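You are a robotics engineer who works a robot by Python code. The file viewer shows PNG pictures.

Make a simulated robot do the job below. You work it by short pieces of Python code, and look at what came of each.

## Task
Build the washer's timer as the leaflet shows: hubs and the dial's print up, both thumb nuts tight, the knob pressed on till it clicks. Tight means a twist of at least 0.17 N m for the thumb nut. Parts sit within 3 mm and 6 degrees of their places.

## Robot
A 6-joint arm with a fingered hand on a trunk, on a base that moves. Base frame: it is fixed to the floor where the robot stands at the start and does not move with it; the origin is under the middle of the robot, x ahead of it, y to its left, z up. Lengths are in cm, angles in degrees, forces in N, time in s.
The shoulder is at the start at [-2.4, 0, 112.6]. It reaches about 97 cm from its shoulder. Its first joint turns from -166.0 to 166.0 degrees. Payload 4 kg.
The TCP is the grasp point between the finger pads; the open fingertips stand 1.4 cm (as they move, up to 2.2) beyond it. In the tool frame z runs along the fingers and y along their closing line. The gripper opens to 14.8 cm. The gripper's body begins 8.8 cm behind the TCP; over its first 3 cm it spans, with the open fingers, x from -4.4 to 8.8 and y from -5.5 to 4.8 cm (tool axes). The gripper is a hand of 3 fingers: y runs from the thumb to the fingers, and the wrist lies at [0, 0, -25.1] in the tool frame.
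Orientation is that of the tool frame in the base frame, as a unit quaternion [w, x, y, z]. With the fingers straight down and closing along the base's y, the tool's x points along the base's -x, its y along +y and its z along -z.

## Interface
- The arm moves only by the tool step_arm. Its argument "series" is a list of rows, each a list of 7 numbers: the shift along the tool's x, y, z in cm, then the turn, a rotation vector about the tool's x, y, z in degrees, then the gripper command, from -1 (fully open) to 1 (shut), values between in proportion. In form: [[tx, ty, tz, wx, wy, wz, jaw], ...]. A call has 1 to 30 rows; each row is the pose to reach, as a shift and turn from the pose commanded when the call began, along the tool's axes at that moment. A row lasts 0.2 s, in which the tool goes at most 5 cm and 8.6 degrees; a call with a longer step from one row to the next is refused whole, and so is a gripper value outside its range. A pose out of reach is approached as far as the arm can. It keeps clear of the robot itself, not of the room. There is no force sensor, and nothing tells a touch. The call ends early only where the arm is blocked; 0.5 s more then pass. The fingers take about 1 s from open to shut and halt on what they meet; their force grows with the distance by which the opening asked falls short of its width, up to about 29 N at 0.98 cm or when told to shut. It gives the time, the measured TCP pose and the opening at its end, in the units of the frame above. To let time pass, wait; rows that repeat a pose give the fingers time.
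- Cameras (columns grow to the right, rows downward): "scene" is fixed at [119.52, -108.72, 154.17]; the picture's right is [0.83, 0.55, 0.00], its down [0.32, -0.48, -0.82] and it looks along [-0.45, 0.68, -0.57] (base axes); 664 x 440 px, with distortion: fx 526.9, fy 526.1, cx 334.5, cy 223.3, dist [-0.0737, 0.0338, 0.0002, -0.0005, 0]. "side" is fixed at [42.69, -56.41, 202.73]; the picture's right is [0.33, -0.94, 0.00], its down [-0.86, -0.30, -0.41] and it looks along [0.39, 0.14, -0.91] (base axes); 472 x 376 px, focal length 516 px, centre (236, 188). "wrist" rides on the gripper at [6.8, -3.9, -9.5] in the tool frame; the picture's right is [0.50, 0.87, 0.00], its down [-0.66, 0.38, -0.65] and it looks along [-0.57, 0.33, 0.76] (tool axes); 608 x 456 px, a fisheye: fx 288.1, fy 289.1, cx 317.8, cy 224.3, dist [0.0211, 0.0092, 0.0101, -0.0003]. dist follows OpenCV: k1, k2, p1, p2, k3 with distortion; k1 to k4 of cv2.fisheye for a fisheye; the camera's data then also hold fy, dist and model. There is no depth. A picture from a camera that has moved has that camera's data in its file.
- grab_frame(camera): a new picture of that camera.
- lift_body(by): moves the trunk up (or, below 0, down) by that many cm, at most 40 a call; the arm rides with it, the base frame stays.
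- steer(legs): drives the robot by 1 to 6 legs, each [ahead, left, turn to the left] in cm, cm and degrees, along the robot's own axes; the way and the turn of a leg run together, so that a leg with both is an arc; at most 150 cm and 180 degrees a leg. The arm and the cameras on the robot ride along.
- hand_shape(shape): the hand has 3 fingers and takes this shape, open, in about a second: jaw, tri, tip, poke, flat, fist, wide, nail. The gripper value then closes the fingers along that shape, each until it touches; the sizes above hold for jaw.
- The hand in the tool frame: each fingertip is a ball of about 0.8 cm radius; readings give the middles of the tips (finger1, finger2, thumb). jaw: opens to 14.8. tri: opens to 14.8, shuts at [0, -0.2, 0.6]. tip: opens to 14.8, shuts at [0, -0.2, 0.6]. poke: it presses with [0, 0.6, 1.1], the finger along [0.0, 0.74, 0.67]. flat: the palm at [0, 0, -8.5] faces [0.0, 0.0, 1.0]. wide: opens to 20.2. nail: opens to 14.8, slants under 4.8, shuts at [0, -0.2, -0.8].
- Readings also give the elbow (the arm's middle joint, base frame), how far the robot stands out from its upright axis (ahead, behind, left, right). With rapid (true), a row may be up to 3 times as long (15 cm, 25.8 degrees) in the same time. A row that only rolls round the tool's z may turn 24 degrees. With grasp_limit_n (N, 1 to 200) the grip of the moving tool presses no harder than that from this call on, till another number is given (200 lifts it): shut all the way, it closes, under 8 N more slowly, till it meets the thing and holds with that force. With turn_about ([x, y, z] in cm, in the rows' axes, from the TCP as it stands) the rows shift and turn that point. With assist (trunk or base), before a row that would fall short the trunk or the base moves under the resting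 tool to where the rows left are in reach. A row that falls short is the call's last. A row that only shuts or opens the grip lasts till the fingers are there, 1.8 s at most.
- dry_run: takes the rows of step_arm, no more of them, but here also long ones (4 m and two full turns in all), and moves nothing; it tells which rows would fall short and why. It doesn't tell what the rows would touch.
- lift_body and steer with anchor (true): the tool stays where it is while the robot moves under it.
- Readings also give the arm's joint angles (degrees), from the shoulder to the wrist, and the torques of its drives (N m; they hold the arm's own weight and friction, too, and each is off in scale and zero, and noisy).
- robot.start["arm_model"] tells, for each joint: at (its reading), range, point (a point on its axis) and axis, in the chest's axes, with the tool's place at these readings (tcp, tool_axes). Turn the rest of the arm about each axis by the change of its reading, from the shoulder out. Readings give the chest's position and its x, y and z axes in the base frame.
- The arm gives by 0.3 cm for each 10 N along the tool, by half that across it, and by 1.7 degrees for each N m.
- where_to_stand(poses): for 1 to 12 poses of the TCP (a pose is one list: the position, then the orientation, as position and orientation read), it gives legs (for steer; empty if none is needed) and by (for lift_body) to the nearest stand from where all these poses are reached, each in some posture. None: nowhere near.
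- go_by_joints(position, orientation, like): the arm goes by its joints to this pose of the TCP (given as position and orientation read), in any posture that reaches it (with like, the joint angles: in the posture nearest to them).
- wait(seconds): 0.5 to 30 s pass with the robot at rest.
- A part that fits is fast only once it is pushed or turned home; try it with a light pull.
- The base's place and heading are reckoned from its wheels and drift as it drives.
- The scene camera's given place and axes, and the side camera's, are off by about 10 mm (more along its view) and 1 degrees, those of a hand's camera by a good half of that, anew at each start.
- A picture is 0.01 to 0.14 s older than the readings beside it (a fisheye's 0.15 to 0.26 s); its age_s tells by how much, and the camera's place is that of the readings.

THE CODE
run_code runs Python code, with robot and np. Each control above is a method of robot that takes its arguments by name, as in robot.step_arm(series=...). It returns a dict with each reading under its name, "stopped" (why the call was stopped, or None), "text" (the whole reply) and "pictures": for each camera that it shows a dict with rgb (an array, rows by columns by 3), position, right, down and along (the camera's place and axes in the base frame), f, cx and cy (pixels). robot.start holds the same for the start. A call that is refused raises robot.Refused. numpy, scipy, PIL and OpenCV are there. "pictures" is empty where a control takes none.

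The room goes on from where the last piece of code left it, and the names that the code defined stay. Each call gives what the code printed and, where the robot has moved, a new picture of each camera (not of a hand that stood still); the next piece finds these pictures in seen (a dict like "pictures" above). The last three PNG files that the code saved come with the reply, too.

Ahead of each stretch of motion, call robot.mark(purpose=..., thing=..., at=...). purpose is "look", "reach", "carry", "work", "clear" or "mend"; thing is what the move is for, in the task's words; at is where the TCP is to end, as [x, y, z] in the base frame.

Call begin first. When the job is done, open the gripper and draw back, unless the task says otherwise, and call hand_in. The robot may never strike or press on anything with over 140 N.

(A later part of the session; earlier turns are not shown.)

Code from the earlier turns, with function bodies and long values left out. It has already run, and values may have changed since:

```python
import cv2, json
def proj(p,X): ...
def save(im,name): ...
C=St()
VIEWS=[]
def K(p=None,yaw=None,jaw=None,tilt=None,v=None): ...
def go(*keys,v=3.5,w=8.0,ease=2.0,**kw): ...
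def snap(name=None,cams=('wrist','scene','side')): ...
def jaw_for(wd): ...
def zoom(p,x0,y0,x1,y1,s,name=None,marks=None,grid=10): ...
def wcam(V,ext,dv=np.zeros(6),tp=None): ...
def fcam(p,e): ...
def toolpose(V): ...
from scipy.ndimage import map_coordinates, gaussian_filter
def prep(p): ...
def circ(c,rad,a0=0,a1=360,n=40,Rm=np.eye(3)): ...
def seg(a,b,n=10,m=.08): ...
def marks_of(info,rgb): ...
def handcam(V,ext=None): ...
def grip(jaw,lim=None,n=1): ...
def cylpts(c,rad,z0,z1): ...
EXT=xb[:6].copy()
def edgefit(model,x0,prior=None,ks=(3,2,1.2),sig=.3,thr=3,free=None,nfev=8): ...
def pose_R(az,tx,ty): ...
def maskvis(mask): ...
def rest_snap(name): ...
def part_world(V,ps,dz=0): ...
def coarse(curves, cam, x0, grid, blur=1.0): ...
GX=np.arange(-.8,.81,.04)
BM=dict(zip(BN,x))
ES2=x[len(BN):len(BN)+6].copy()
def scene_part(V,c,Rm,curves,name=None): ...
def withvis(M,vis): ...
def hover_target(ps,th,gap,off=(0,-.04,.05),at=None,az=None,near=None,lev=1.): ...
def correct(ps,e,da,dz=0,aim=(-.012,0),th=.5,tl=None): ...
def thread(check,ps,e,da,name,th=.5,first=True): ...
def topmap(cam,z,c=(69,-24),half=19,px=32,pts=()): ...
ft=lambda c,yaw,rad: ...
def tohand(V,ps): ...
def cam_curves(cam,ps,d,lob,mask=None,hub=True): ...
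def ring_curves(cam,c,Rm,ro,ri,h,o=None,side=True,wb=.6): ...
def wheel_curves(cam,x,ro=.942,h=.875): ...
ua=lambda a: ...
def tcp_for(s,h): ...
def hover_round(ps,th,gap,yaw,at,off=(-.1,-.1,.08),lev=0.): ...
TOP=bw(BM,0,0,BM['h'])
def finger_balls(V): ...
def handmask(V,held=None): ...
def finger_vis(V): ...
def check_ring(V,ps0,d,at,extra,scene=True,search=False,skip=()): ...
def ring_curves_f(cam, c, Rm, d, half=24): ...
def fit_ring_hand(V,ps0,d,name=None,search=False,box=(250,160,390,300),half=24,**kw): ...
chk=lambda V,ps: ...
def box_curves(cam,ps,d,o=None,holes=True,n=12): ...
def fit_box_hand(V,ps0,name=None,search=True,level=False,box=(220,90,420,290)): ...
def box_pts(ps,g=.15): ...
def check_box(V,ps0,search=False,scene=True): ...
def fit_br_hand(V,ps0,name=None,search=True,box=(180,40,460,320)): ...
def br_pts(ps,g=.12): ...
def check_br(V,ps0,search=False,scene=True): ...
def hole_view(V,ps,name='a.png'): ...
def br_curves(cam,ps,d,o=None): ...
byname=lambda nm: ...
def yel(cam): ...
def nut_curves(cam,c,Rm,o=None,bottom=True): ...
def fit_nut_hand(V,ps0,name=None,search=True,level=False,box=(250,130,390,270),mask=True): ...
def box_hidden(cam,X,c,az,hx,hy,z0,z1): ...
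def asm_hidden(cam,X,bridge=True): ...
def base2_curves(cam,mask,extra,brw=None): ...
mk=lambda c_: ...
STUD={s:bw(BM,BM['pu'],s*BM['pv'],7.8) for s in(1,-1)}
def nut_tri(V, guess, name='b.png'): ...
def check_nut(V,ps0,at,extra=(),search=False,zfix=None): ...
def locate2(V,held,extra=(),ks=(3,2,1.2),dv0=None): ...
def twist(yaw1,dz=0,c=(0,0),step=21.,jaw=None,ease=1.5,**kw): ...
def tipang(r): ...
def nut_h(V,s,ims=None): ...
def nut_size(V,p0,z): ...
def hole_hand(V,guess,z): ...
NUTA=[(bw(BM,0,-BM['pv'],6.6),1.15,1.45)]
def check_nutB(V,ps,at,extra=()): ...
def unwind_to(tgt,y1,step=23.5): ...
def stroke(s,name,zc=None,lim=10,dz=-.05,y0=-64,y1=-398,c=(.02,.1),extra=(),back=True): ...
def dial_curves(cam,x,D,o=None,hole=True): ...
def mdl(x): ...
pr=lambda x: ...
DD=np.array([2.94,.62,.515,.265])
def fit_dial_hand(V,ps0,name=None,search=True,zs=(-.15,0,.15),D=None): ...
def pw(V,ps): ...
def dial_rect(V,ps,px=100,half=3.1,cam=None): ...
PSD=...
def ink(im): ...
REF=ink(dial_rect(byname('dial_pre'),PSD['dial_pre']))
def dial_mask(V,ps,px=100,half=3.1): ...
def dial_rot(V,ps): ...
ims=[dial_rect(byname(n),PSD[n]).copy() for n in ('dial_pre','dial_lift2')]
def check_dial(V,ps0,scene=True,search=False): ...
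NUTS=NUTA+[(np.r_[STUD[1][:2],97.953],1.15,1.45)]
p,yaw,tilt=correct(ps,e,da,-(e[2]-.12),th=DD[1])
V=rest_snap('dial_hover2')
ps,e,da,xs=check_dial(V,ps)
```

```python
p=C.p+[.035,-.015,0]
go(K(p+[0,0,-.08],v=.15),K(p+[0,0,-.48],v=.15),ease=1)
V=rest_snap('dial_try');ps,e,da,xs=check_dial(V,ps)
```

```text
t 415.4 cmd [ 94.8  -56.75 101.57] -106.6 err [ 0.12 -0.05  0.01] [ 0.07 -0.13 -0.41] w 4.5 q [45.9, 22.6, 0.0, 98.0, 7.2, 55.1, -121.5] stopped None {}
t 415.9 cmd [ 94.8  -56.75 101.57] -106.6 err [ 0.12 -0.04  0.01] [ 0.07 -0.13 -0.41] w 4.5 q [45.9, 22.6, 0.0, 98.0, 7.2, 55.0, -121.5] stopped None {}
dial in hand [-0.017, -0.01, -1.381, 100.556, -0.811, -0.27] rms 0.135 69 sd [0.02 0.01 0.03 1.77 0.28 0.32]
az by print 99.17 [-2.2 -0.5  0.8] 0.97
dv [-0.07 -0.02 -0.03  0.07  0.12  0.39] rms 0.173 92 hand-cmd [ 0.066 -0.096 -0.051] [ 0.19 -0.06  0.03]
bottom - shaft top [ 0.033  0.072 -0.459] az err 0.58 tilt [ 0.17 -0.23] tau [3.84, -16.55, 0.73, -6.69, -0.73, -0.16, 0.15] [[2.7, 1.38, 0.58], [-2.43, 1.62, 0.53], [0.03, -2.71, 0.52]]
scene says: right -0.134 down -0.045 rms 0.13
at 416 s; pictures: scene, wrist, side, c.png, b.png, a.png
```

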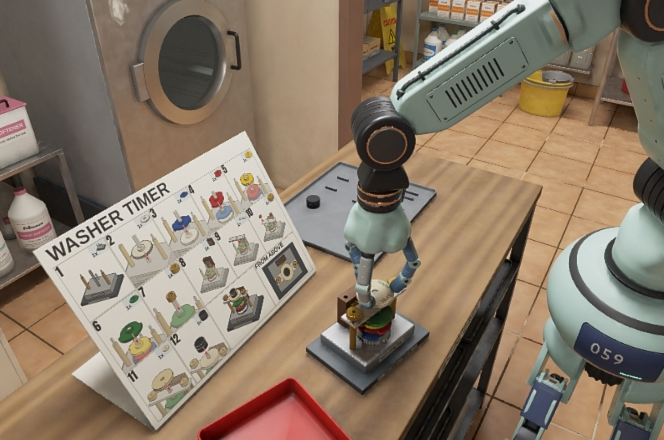

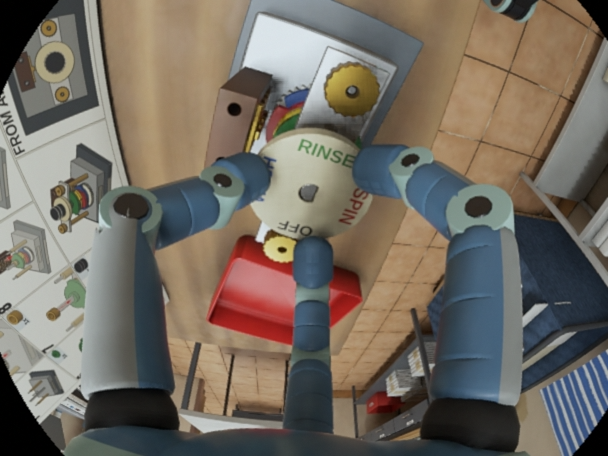

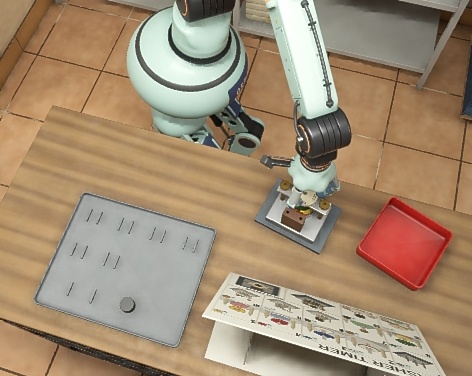

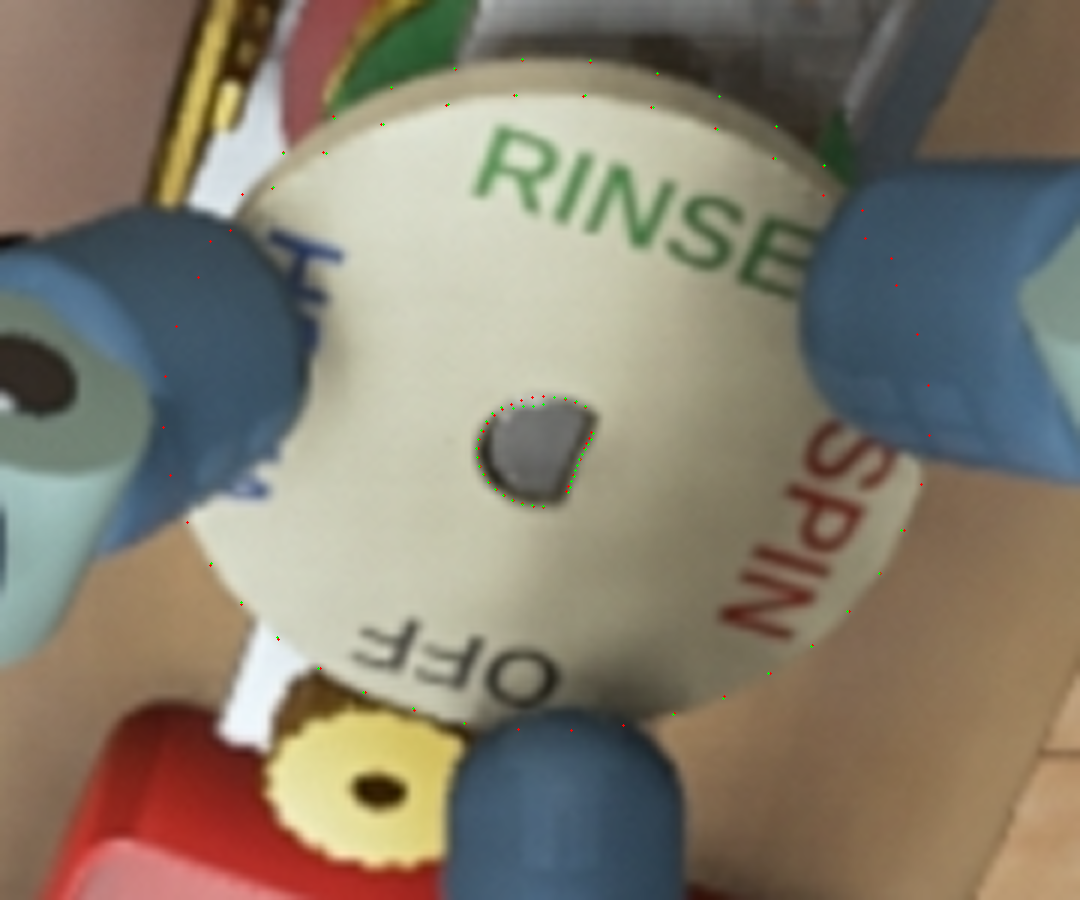

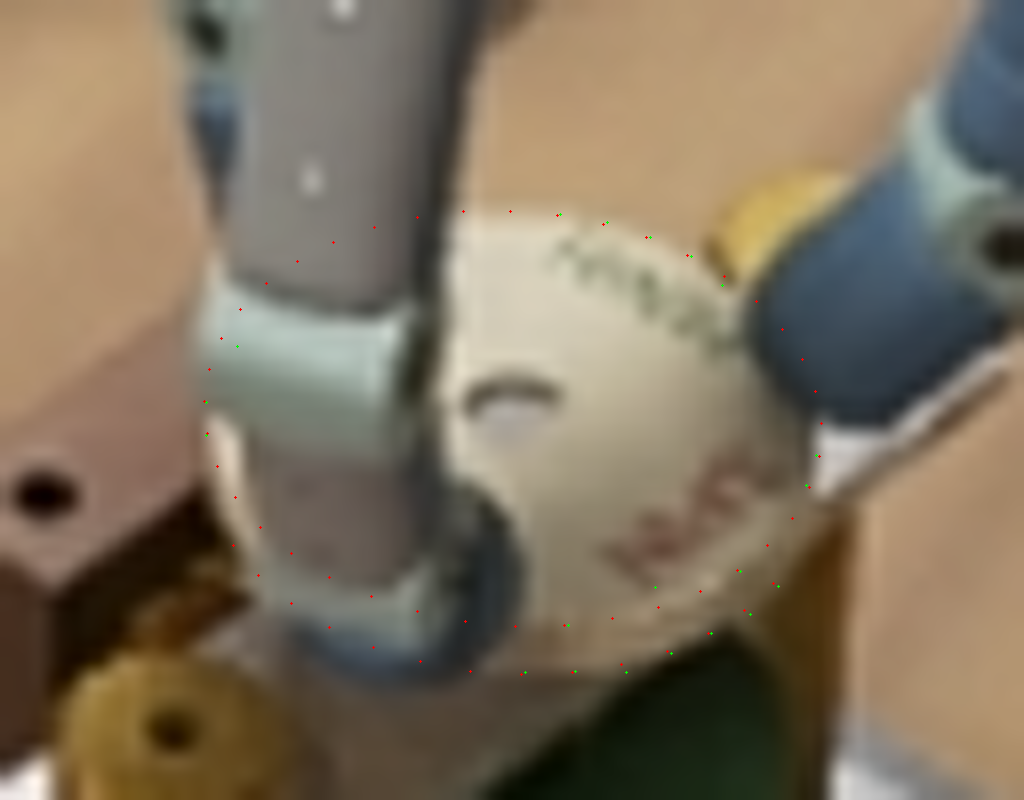

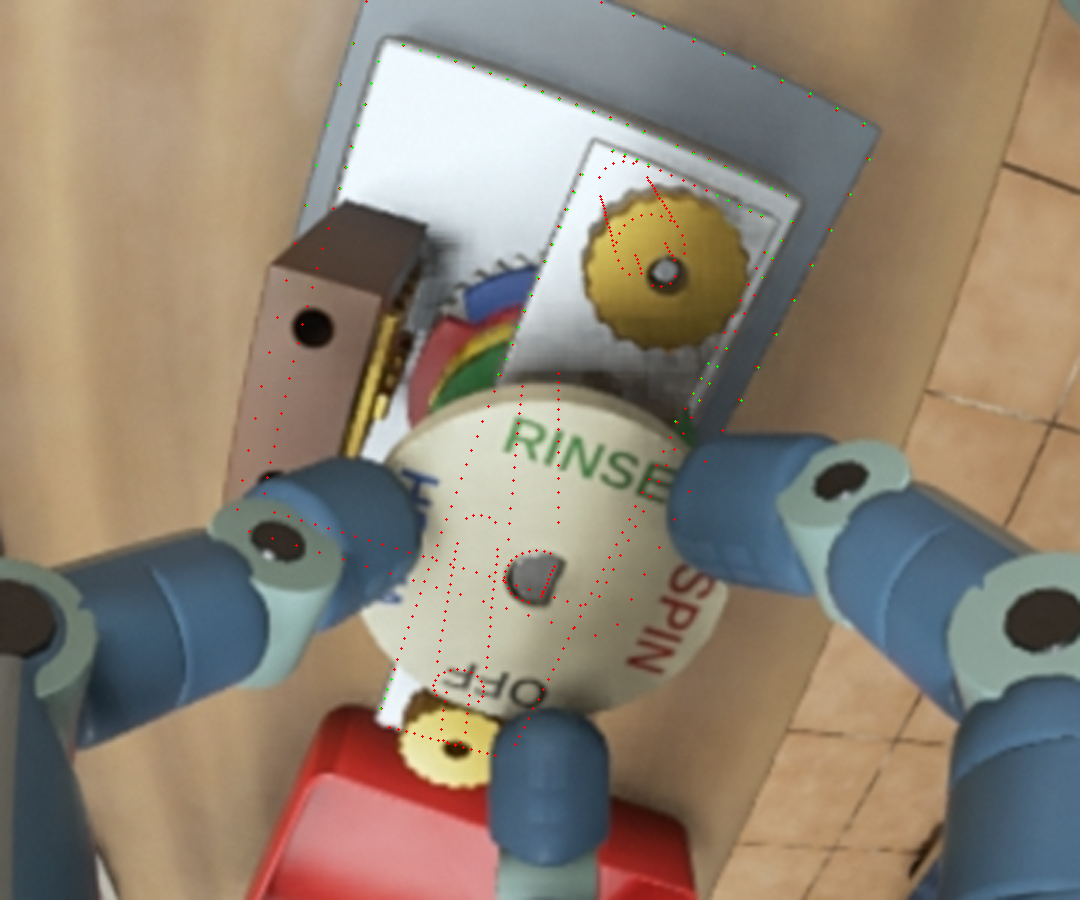

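```python
p=C.p+[-.06,.05,0]
go(K(p+[0,0,-.3],v=.3),K(p+[0,0,-1.54],v=.4),ease=1)
V=rest_snap('dial_down');ps,e,da,xs=check_dial(V,ps);print('dial bottom z',round(e[2]+TOP[2],2))
```

```text
t 417.4 cmd [ 94.74 -56.7  100.03] -106.6 err [ 0.05 -0.12  0.16] [ 0.07 -0.13 -0.41] w 4.5 q [45.8, 23.8, 0.0, 98.7, 7.4, 53.1, -121.7] stopped None {}
t 417.9 cmd [ 94.74 -56.7  100.03] -106.6 err [ 0.05 -0.12  0.16] [ 0.14 -0.22 -0.41] w 4.5 q [45.8, 23.8, 0.0, 98.7, 7.4, 53.2, -121.6] stopped None {}
dial in hand [0.04, 0.054, -1.437, 88.696, -0.558, -0.474] rms 0.152 55 sd [0.02 0.01 0.03 2.25 0.28 0.31]
az by print 98.98 [ 9.5 -1.7 -0. ] 0.96
dv [-0.04  0.04 -0.17  0.17  0.26  0.35] rms 0.142 86 hand-cmd [ 0.075 -0.134  0.011] [ 0.36 -0.01  0.  ]
bottom - shaft top [ 0.028  0.015 -1.993] az err 0.35 tilt [ 0.03 -0.12] tau [4.02, -14.44, 1.06, -5.5, -0.91, -0.48, 0.12] [[2.6, 1.44, 0.54], [-2.43, 1.62, 0.53], [0.03, -2.71, 0.52]]
scene says: right -0.117 down -0.085 rms 0.14
dial bottom z 97.99
at 418 s; pictures: scene, wrist, side, c.png, b.png, a.png
```

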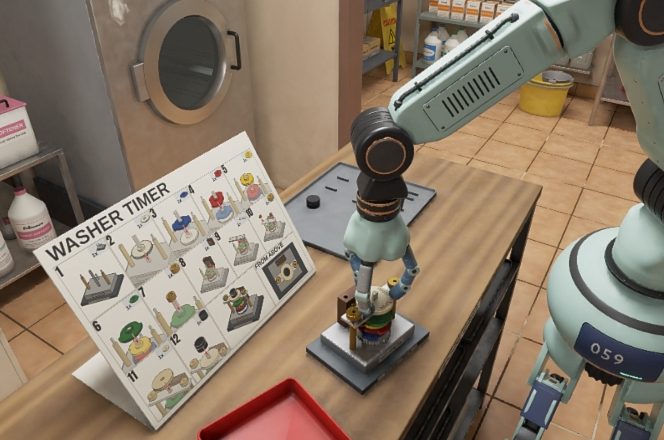

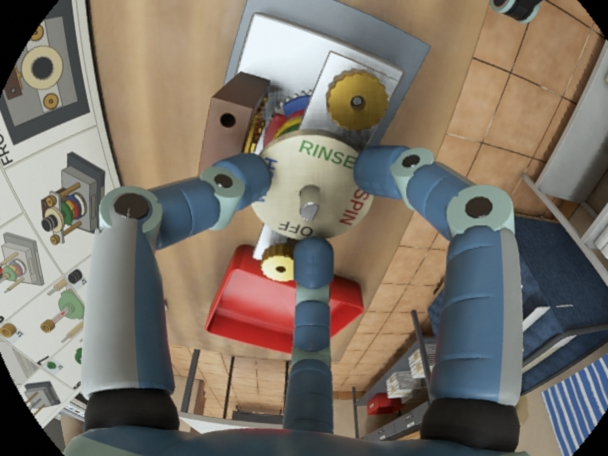

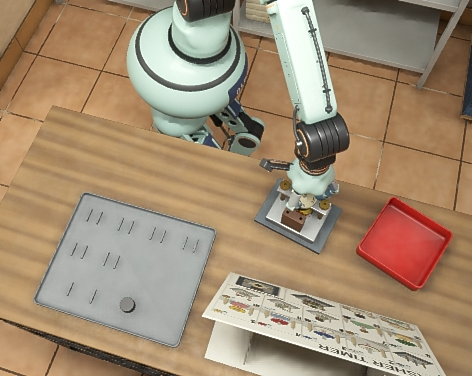

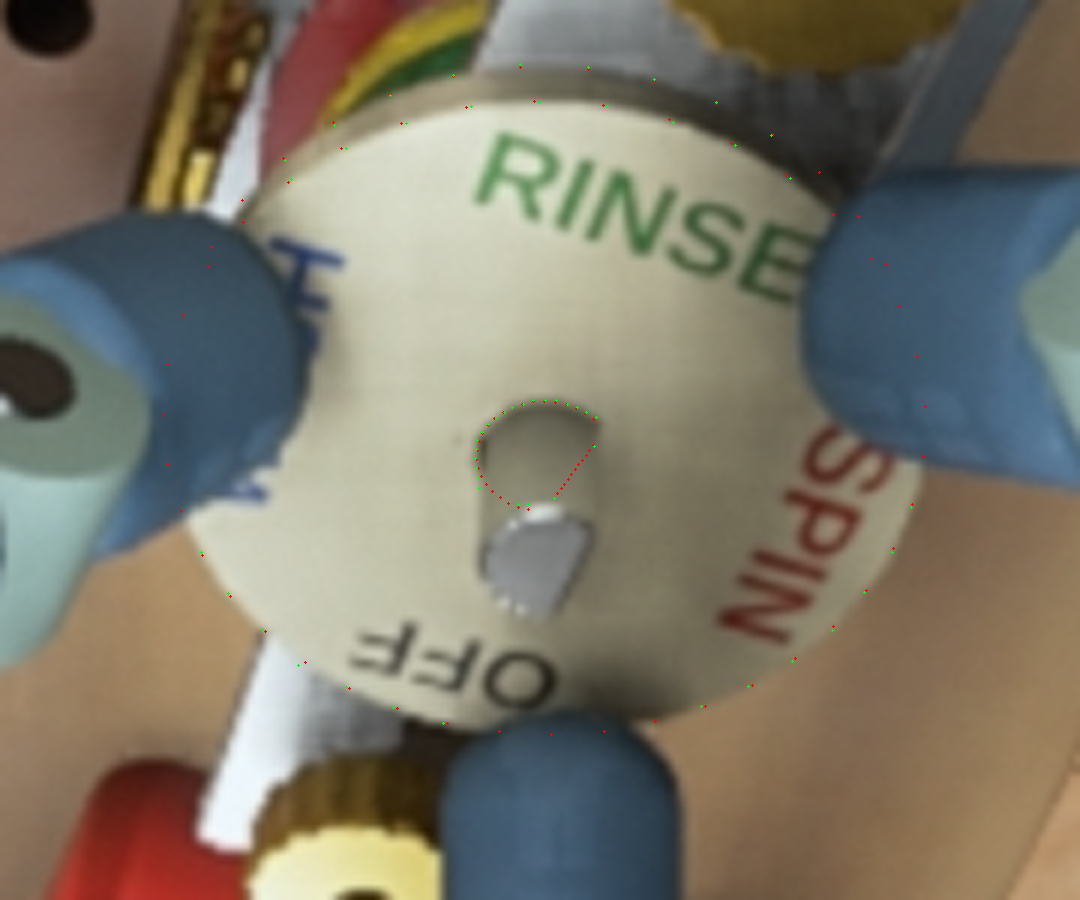

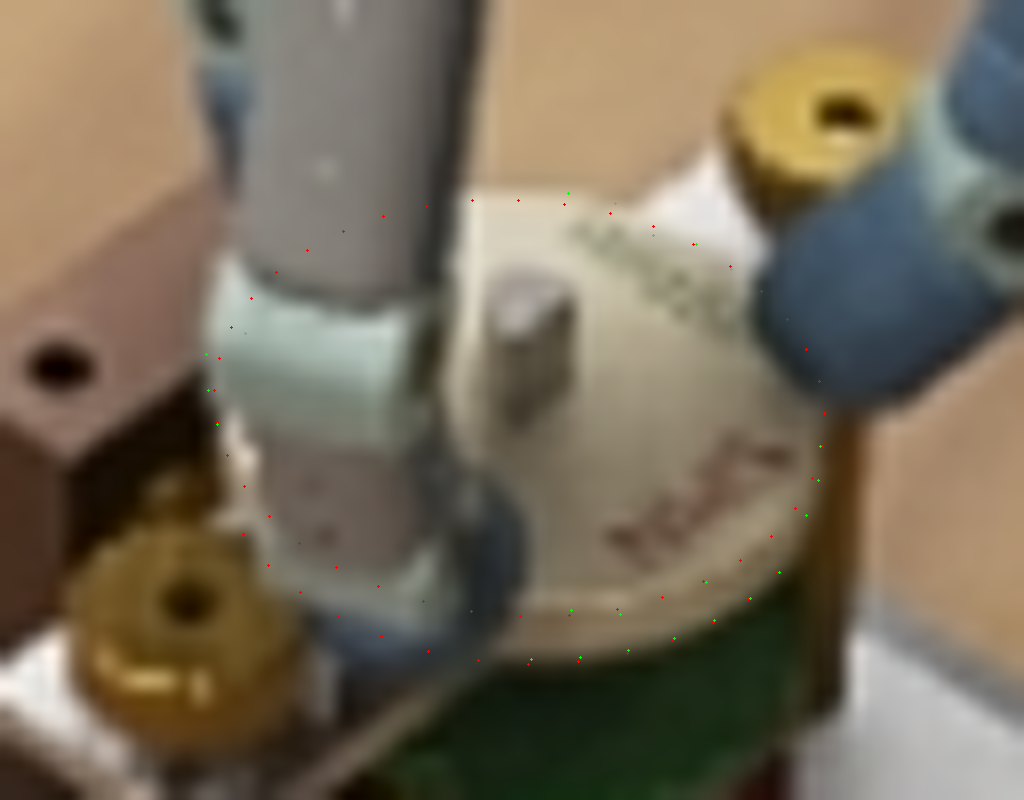

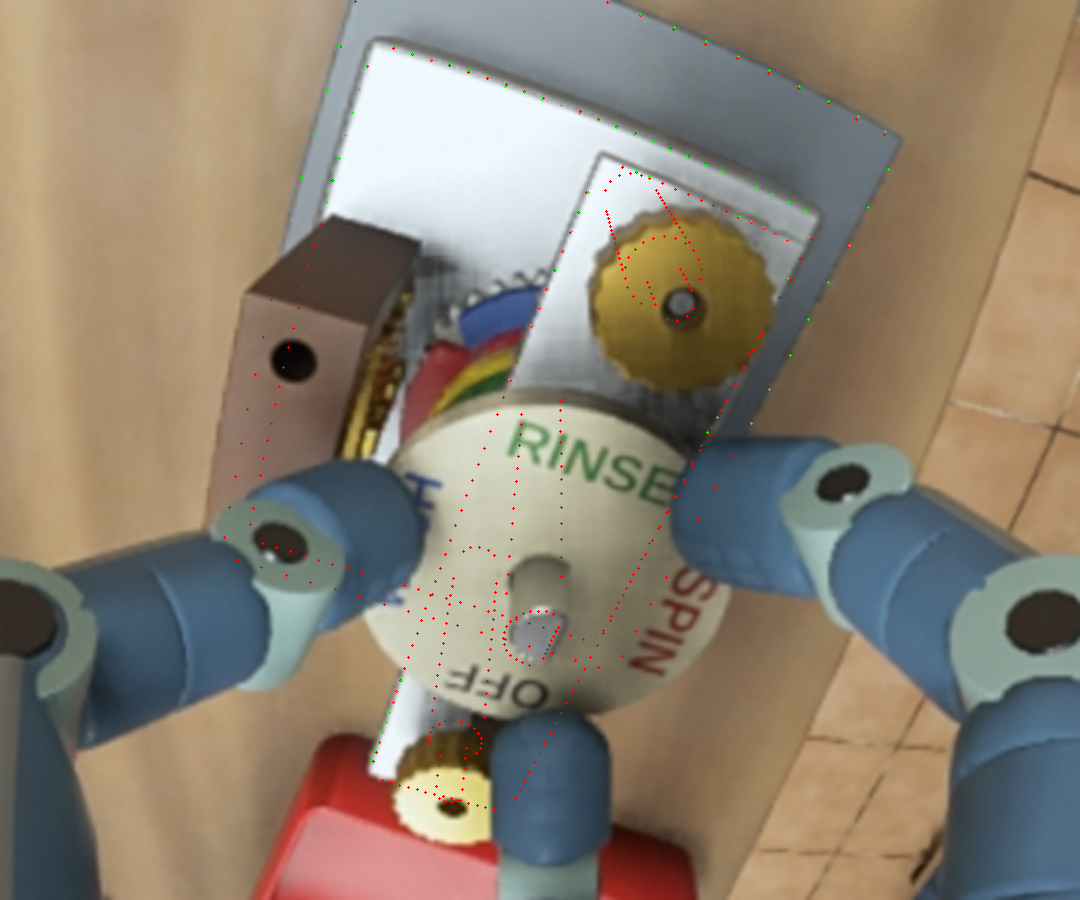

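```python
KN=np.array([60.43,-28.76,90.23])
out=[]
for V in VIEWS:
    if 'wrist' not in V: continue
    try:
        cam=wcam(V,EXT);d=KN-cam['position'];u,v=proj(cam,KN)
        if d@cam['along']>0 and 25<u<583 and 25<v<420 and np.linalg.norm(d)<24:
            m=handmask(V);occ=m[int(v)-15:int(v)+15,int(u)-15:int(u)+15].mean()
            if occ<.35: out.append((np.linalg.norm(d),V,u,v))
    except Exception as e: pass
out.sort(key=lambda o:o[0]);ims=[]
for d,V,u,v in out[:12]:
    w=45;x0=int(np.clip(u-w,0,608-2*w));y0=int(np.clip(v-w,0,456-2*w));im=zoom(V['wrist'],x0,y0,x0+2*w,y0+2*w,4)
    im=(255*np.clip(im/160.,0,1)**.6).astype(np.uint8);cv2.putText(im,'%s %.0f'%(V['name'],d),(4,14),0,.5,(255,0,0),1);ims.append(im)
while len(ims)%4: ims.append(np.zeros_like(ims[0]))
save(np.vstack([np.hstack(ims[i:i+4]) for i in range(0,len(ims),4)]),'a.png')
Vn=snap('now2',cams=('scene',))
zoom(Vn['scene'],130,290,250,420,9,'b.png')
```

```text
at 418 s; pictures: a.png, b.png
```

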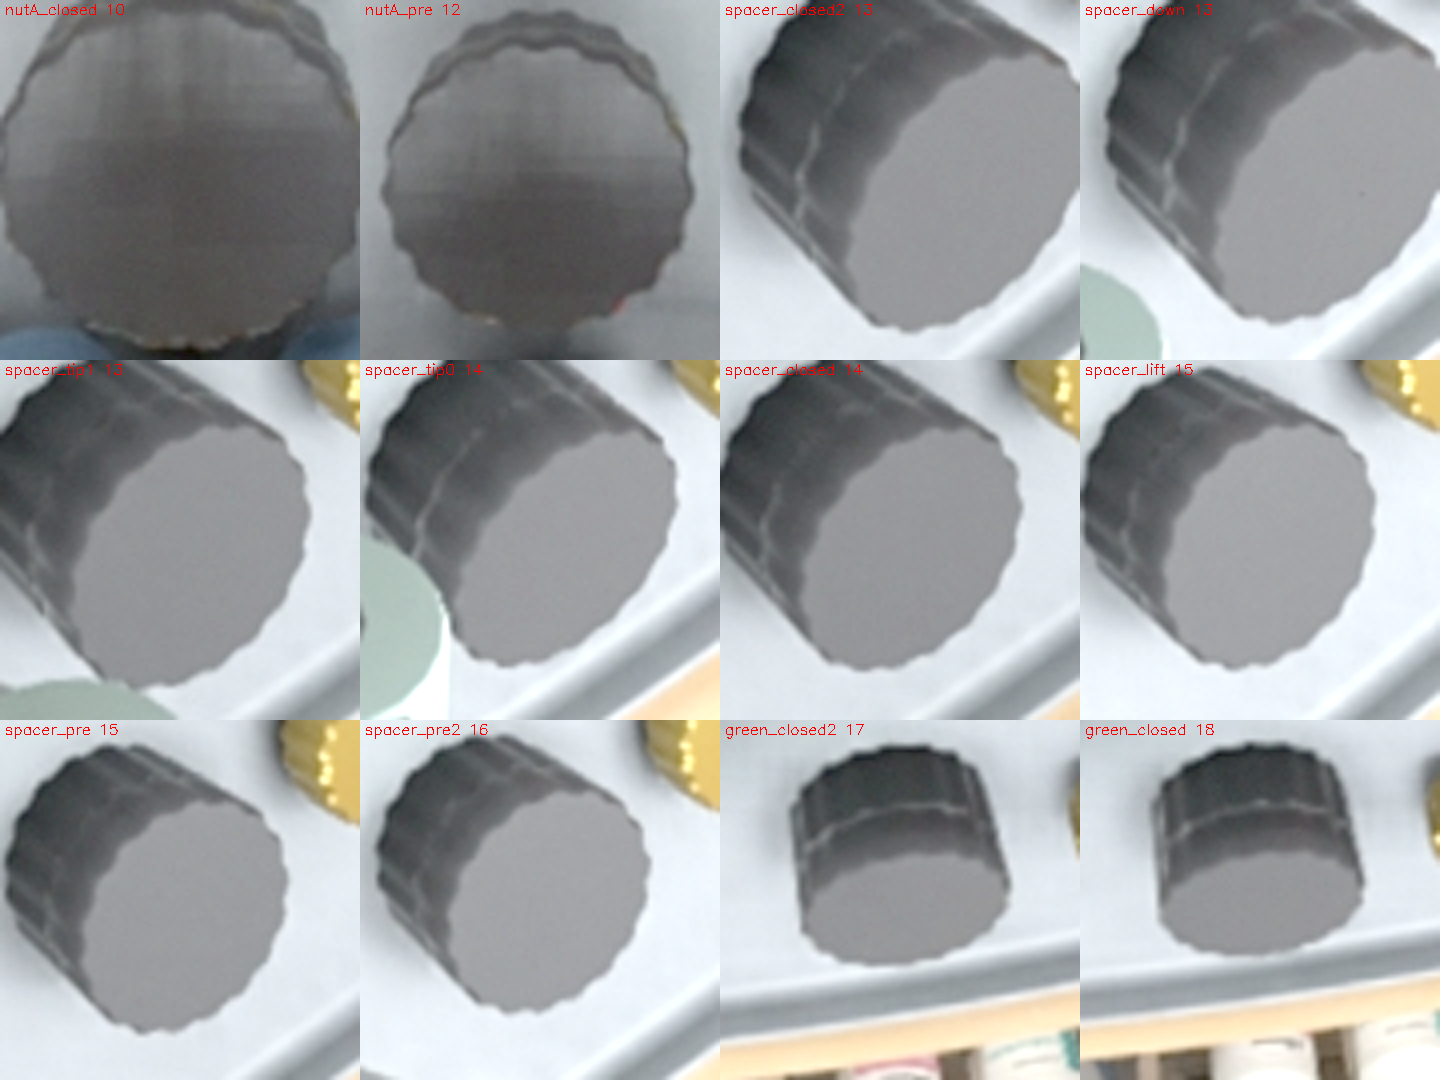

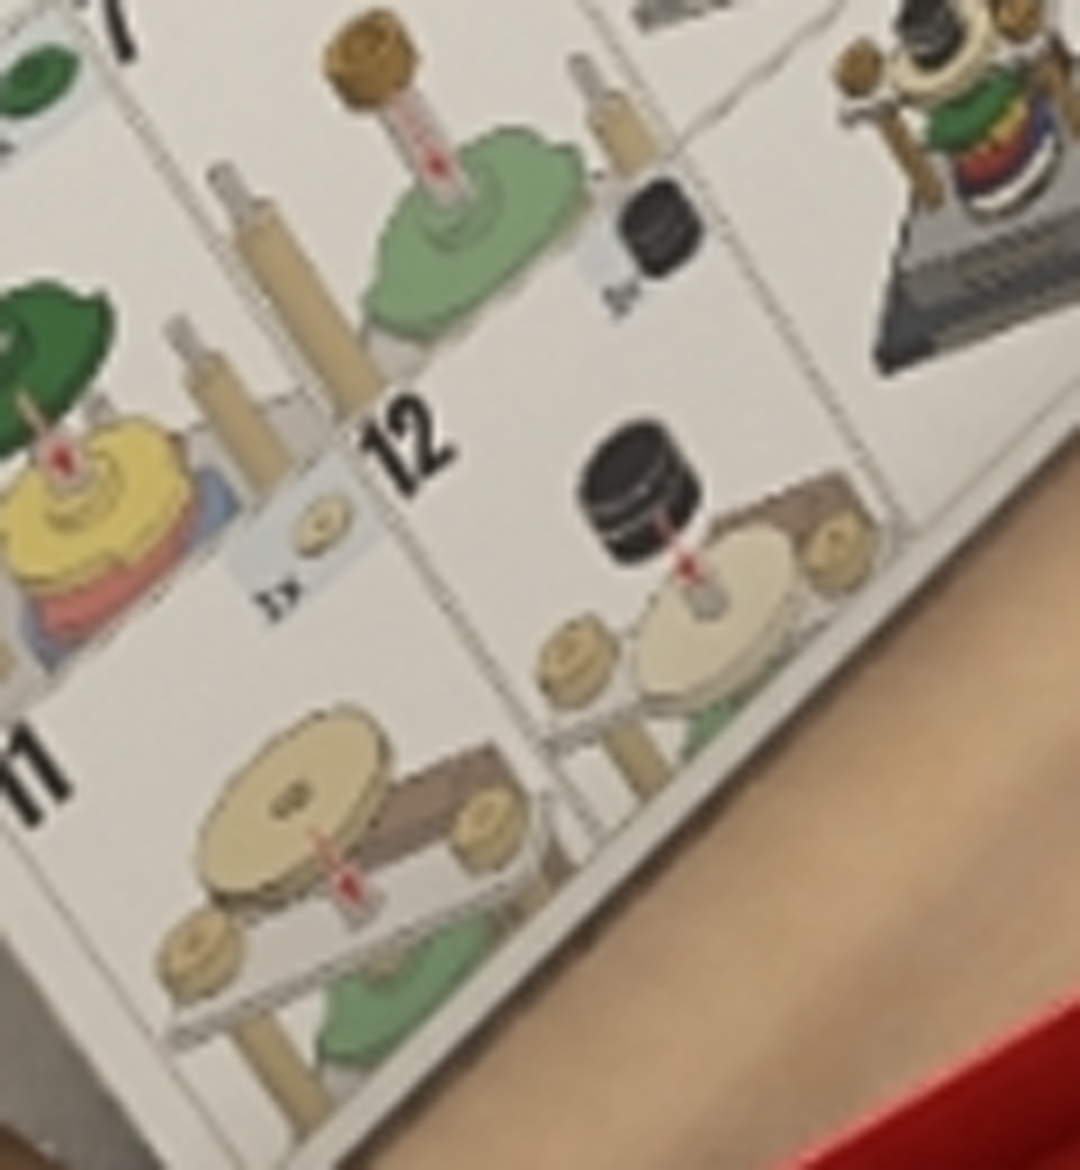

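```python
def knob_curves(cam,x,D,o=None,seam=True,sides=True):
    o=o or {};c=np.array(x[:3]);Rm=pose_R(0,x[4],x[5]);ro,hh,hs=D[:3];d=Rm.T@(cam['position']-c);ca=np.degrees(np.arctan2(d[1],d[0]))
    out=[(cam,*circ(c,ro,0,360,80,Rm),dict(o,w=.6))]
    dh=np.hypot(d[0],d[1]);half=np.degrees(np.arccos(min(1,ro/dh)))
    out.append((cam,*circ(c-Rm[:,2]*hh,ro,ca-half*.9,ca+half*.9,36,Rm),dict(o,w=.6)))
    if sides:
        for s in (-1,1):
            u=Rm@np.array([np.cos(np.radians(ca+s*half)),np.sin(np.radians(ca+s*half)),0]);out.append((cam,*seg(c+u*(ro+.015),c+u*(ro+.015)-Rm[:,2]*hh,8),dict(o,w=.5)))
    return out
KV=[byname(n) for n in ('nutA_pre','nutA_closed','spacer_closed2','spacer_pre','green_closed2','dial_pre')]
for V in KV: prep(V['wrist']);V['km']=handmask(V)
prep(Vn['scene']);sc_=fcam(Vn['scene'],ES2)
def mdl(x):
    M=[]
    for i,V in enumerate(KV): M+=knob_curves(wcam(V,EXT,np.r_[x[5+3*i:8+3*i],0,0,0]),np.r_[x[:3],0,0,0],[x[3],x[4],0],dict(vis=maskvis(V['km'])))
    M+=knob_curves(sc_,np.r_[x[:3]+x[-3:],0,0,0],[x[3],x[4],0])[:2]
    return M
x,inf=edgefit(mdl,np.r_[KN,1.6,1.85,np.zeros(21)],lambda x:x[5:]/.08,ks=(5,3,2,1.5),thr=2);print(x.round(2),inf['rms'],inf['sd'][:5].round(3))
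KX=x.copy();ims=[]
for i,V in enumerate(KV):
    cam=wcam(V,EXT,np.r_[x[5+3*i:8+3*i],0,0,0]);u,v=proj(cam,x[:3]-[0,0,.9]).astype(int);w=60;x0=int(np.clip(u-w,0,608-2*w));y0=int(np.clip(v-w,0,456-2*w))
    img=(255*np.clip(V['wrist']['rgb']/160.,0,1)**.6).astype(np.uint8)
    ims.append(zoom(img,x0,y0,x0+2*w,y0+2*w,4,None,marks_of(inf,V['wrist']['rgb'])))
save(np.vstack([np.hstack(ims[:3]),np.hstack(ims[3:])]),'a.png')
# unrolled side
rows=[]
for i in (2,4):
    V=KV[i];cam=wcam(V,EXT,np.r_[x[5+3*i:8+3*i],0,0,0]);d=cam['position']-x[:3];ca=np.arctan2(d[1],d[0]);A,Z=np.meshgrid(ca+np.linspace(-1.2,1.2,600),np.linspace(.3,-2.2,250))
    uv=proj(cam,np.c_[x[0]+x[3]*np.cos(A.ravel()),x[1]+x[3]*np.sin(A.ravel()),x[2]+Z.ravel()]).astype(np.float32)
    im=cv2.remap(V['wrist']['rgb'],uv[:,0].reshape(A.shape),uv[:,1].reshape(A.shape),cv2.INTER_CUBIC);rows.append((255*np.clip(im/110.,0,1)**.7).astype(np.uint8))
save(np.vstack(rows),'b.png')
```

```text
[ 6.040e+01 -2.871e+01  9.042e+01  1.530e+00  1.980e+00  2.000e-02
  3.000e-02 -1.200e-01 -2.000e-02 -4.000e-02 -8.000e-02 -2.000e-02
 -6.000e-02  1.000e-02  1.000e-01 -3.000e-02  3.000e-02 -0.000e+00
  5.000e-02 -1.000e-02 -9.000e-02 -1.000e-02  9.000e-02 -2.000e-02
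 -6.000e-02 -8.000e-02] 0.20598243688696843 [0.04  0.033 0.043 0.006 0.009]
at 418 s; pictures: a.png, b.png
```

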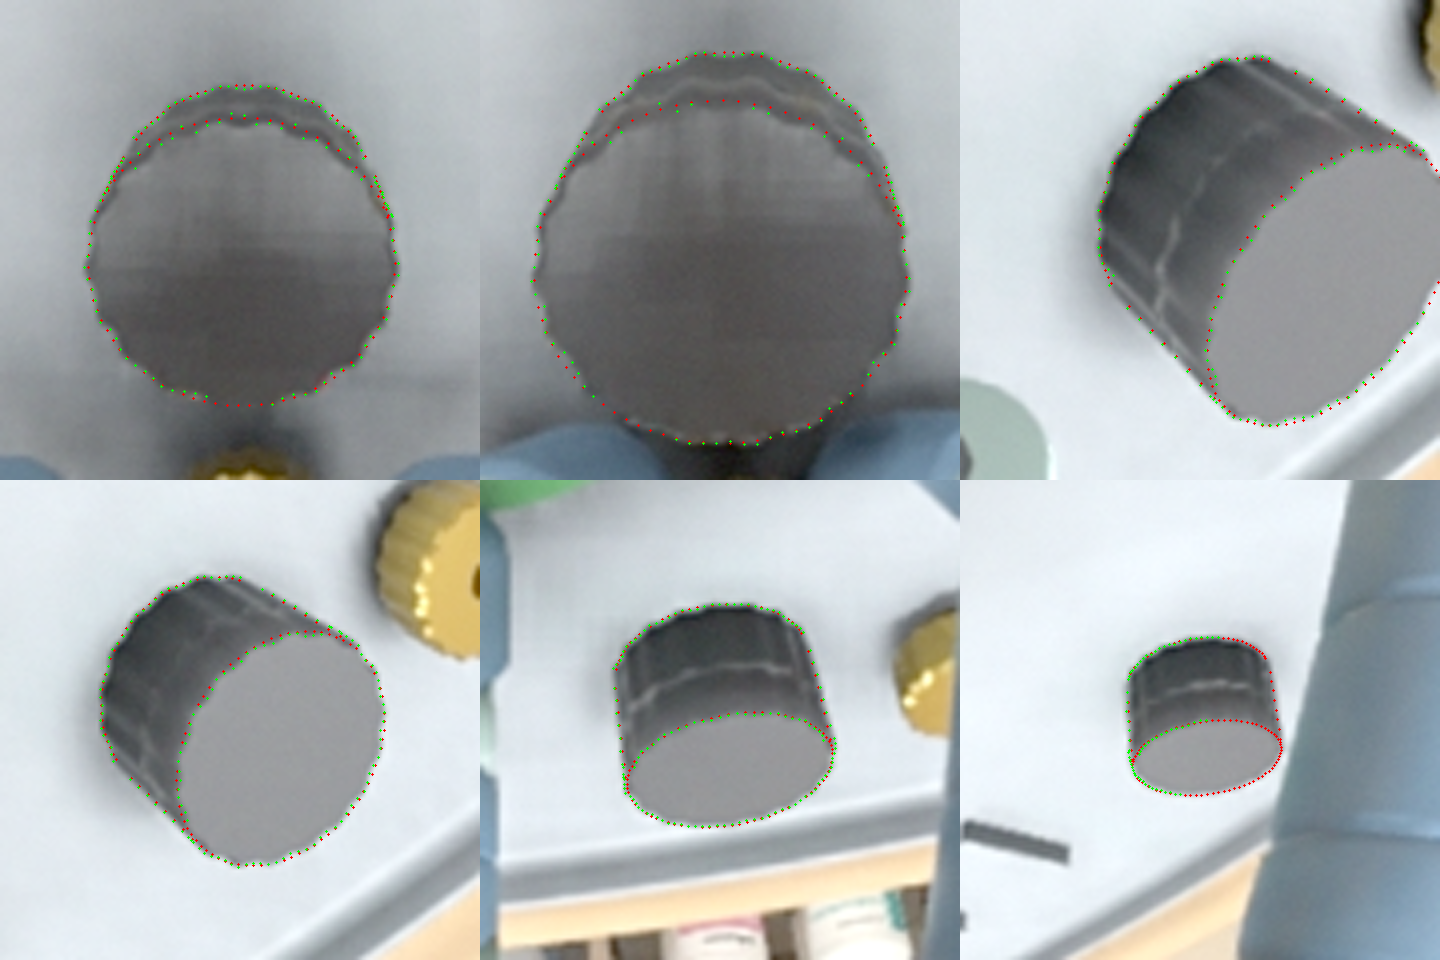

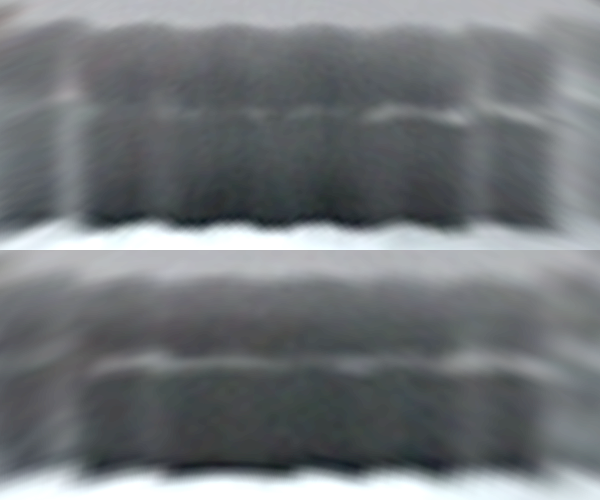

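```python
KD=np.array([1.53,1.99,1.2]);KP=np.array([60.40,-28.71,90.38])
robot.mark(purpose="clear",thing="dial",at=[94.7,-56.7,102.3])
grip(jaw_for(5.5))
go(K(C.p+[0,0,2.2]),v=1.6,ease=1)
Vd=snap('dial_seated');Vd['tp']=toolpose(Vd)
robot.mark(purpose="reach",thing="knob",at=[60.4,-28.7,90.1])
yawK=-108
go(K([86,-45,103.2],yaw=yawK,tilt=[0,0]),K([65,-31,97.5],jaw=jaw_for(4.2)),K(KP+[0,0,2.4],v=2.0),v=3.5)
V=rest_snap('knob_pre');print(V['r']['fingertips'],V['r']['joint torques'])
def fit_knob_hand(V,ps0,name=None,search=True,zs=(-.15,0,.15),sz=.3,st=3):
    h=handcam(V);m=handmask(V);cv=lambda x:knob_curves(h,x,KD,dict(vis=maskvis(m)))
    x0=coarse(cv,h,ps0,{0:GX,1:GX,2:zs}) if search else ps0
    ps,inf=edgefit(cv,x0,lambda x:np.r_[(x[4:6]-ps0[4:6])/st,(x[2]-ps0[2])/sz,(x[3]-ps0[3])/1],ks=(3,2.5,2),thr=2)
    print('knob in hand',ps.round(3).tolist(),'rms',round(inf['rms'],3),inf['n'],'sd',inf['sd'].round(2))
    if name:
        img=(255*np.clip(V['wrist']['rgb']/220.,0,1)**.65).astype(np.uint8)
        u,v=proj(h,ps[:3]-[0,0,.8]).astype(int);zoom(img,u-70,v-65,u+70,v+65,7,name,marks_of(inf,V['wrist']['rgb']))
    return ps
pk=fit_knob_hand(V,np.r_[0,0,-2.45,0,0,0],'a.png',st=.3);print(pw(V,pk))
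```

```text
t 419.1 cmd [ 94.74 -56.7  100.03] -106.6 err [-0.1  -0.01  0.1 ] [ 0.07 -0.13 -0.25] w 5.5 q [45.9, 23.9, 0.0, 98.9, 7.4, 52.8, -121.9] stopped None {}
[[3.08, 1.83, 0.59], [-2.96, 1.68, 0.49], [-0.06, -3.56, 0.56]]
t 420.1 cmd [ 94.74 -56.7  102.23] -106.6 err [ 0.01  0.   -0.04] [ 0.17 -0.06 -0.25] w 5.51 q [46.1, 22.2, 0.0, 97.5, 7.1, 55.8, -121.6] stopped None {}
t 424.2 cmd [ 60.4  -28.71  92.78] -108.0 err [ 0.46  0.12 -0.01] [-0.05 -0.32  0.02] w 4.32 q [84.3, 63.1, 0.0, 45.5, 7.9, 71.1, -157.5] stopped None {}
t 424.7 cmd [ 60.4  -28.71  92.78] -108.0 err [0.5  0.08 0.04] [ 0.07 -0.09  0.18] w 4.32 q [84.3, 62.9, 0.0, 45.7, 7.9, 71.0, -157.5] stopped None {}
[[2.46, 1.41, 0.58], [-2.57, 1.49, 0.66], [0.01, -2.91, 0.54]] [4.14, -25.33, 0.88, -7.06, -0.2, 0.0, 0.14]
knob in hand [0.111, -0.35, -2.379, 0.0, -0.295, -0.355] rms 0.234 126 sd [0.01 0.01 0.02 1.   0.21 0.2 ]
(array([ 60.476023  , -28.6609191 ,  90.39965867]), (np.float64(252.24239239196834), array([-0.13789719,  0.21121   ])))
at 425 s; pictures: scene, wrist, side, a.png
```

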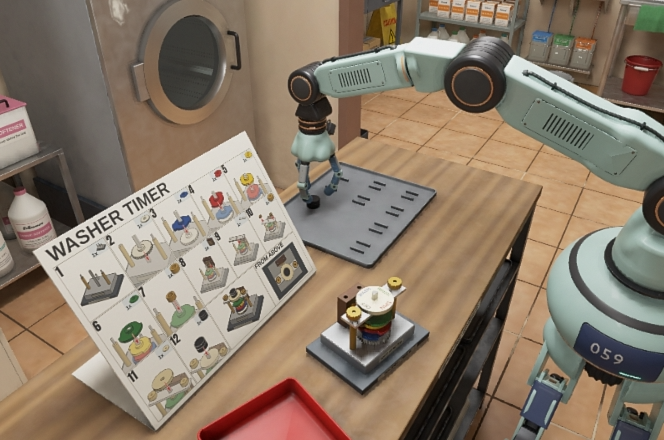

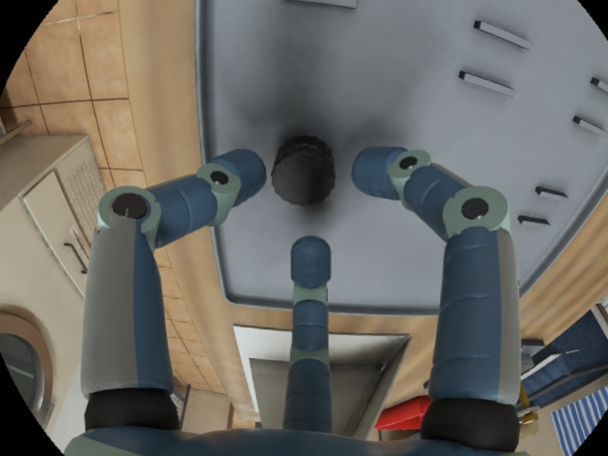

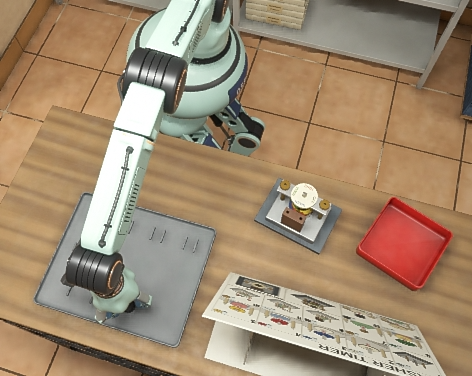

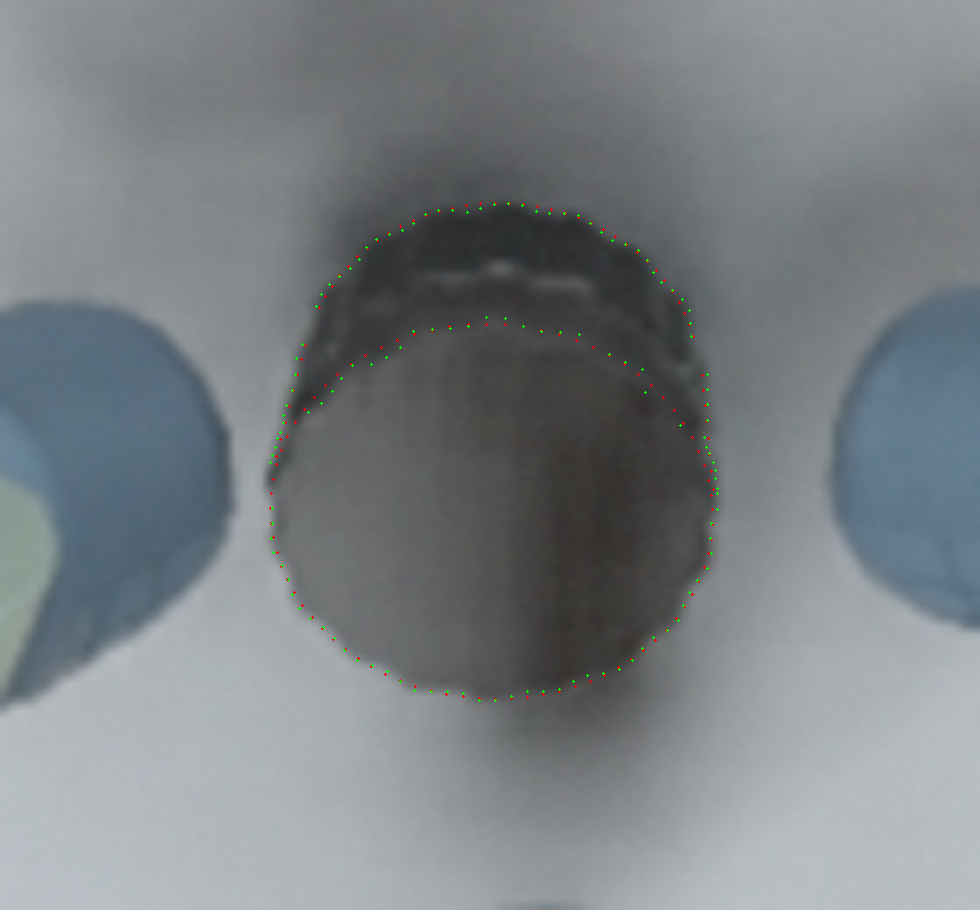

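```python
for n in ('nutA_pre','nutA_closed','bridge_pre','bridge_closed','switch_pre','switch_closed'):
    Vv=byname(n);print(n,(np.array(Vv['r']['position'])-Vv['p']).round(2))
go(K([60.2,-28.63,91.9],v=.8),K([60.2,-28.63,90.13],jaw=jaw_for(4.0),v=.8),ease=1)
print(C.last['position'],C.last['joint torques'])
d=np.array(C.last['position'])-[60.45,-28.57,90.15];print(d)
if np.hypot(d[0],d[1])<.25:
    grip(1,lim=10)
V=rest_snap('knob_closed');print(V['r']['fingertips'],V['r']['joint torques'])
pk=fit_knob_hand(V,np.r_[0.03,0.1,.25,0,0,0],'a.png',st=2);print(pw(V,pk))
```

```text
nutA_pre [-0.14  0.09  0.09]
nutA_closed [0.11 0.12 0.07]
bridge_pre [ 0.13 -0.05  0.08]
bridge_closed [0.29 0.09 0.1 ]
switch_pre [0.17 0.13 0.21]
switch_closed [0.09 0.04 0.01]
t 426.1 cmd [ 60.2  -28.63  90.13] -108.0 err [ 0.07  0.   -0.04] [-0.03 -0.16  0.18] w 3.91 q [84.1, 65.8, 0.0, 44.4, 8.0, 69.4, -157.6] stopped None {}
[60.27, -28.63, 90.09] [4.62, -26.03, 0.65, -7.01, -0.13, -0.07, 0.12]
[-0.18 -0.06 -0.06]
t 427.3 cmd [ 60.2  -28.63  90.13] -108.0 err [ 0.07  0.02 -0.04] [ 0.07 -0.09  0.18] w 2.79 q [84.1, 65.8, 0.0, 44.4, 8.0, 69.4, -157.6] stopped None {}
[[1.8, 0.98, 0.51], [-1.95, 0.97, 0.59], [0.03, -2.03, 0.53]]
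t 427.8 cmd [ 60.2  -28.63  90.13] -108.0 err [ 0.06  0.01 -0.04] [ 0.07 -0.09  0.18] w 2.8 q [84.1, 65.8, 0.0, 44.4, 8.0, 69.4, -157.6] stopped None {}
[[1.8, 0.98, 0.51], [-1.95, 0.97, 0.59], [0.03, -2.03, 0.53]] [4.24, -25.77, 0.72, -7.27, -0.24, 0.03, 0.12]
knob in hand [0.048, 0.042, 0.389, 0.0, -1.697, 1.811] rms 0.269 62 sd [0.01 0.01 0.02 1.   0.5  0.35]
(array([ 60.34898514, -28.69362226,  90.44562798]), (np.float64(252.15141565920854), array([2.33837839, 0.8751336 ])))
at 428 s; pictures: scene, wrist, side, a.png
```

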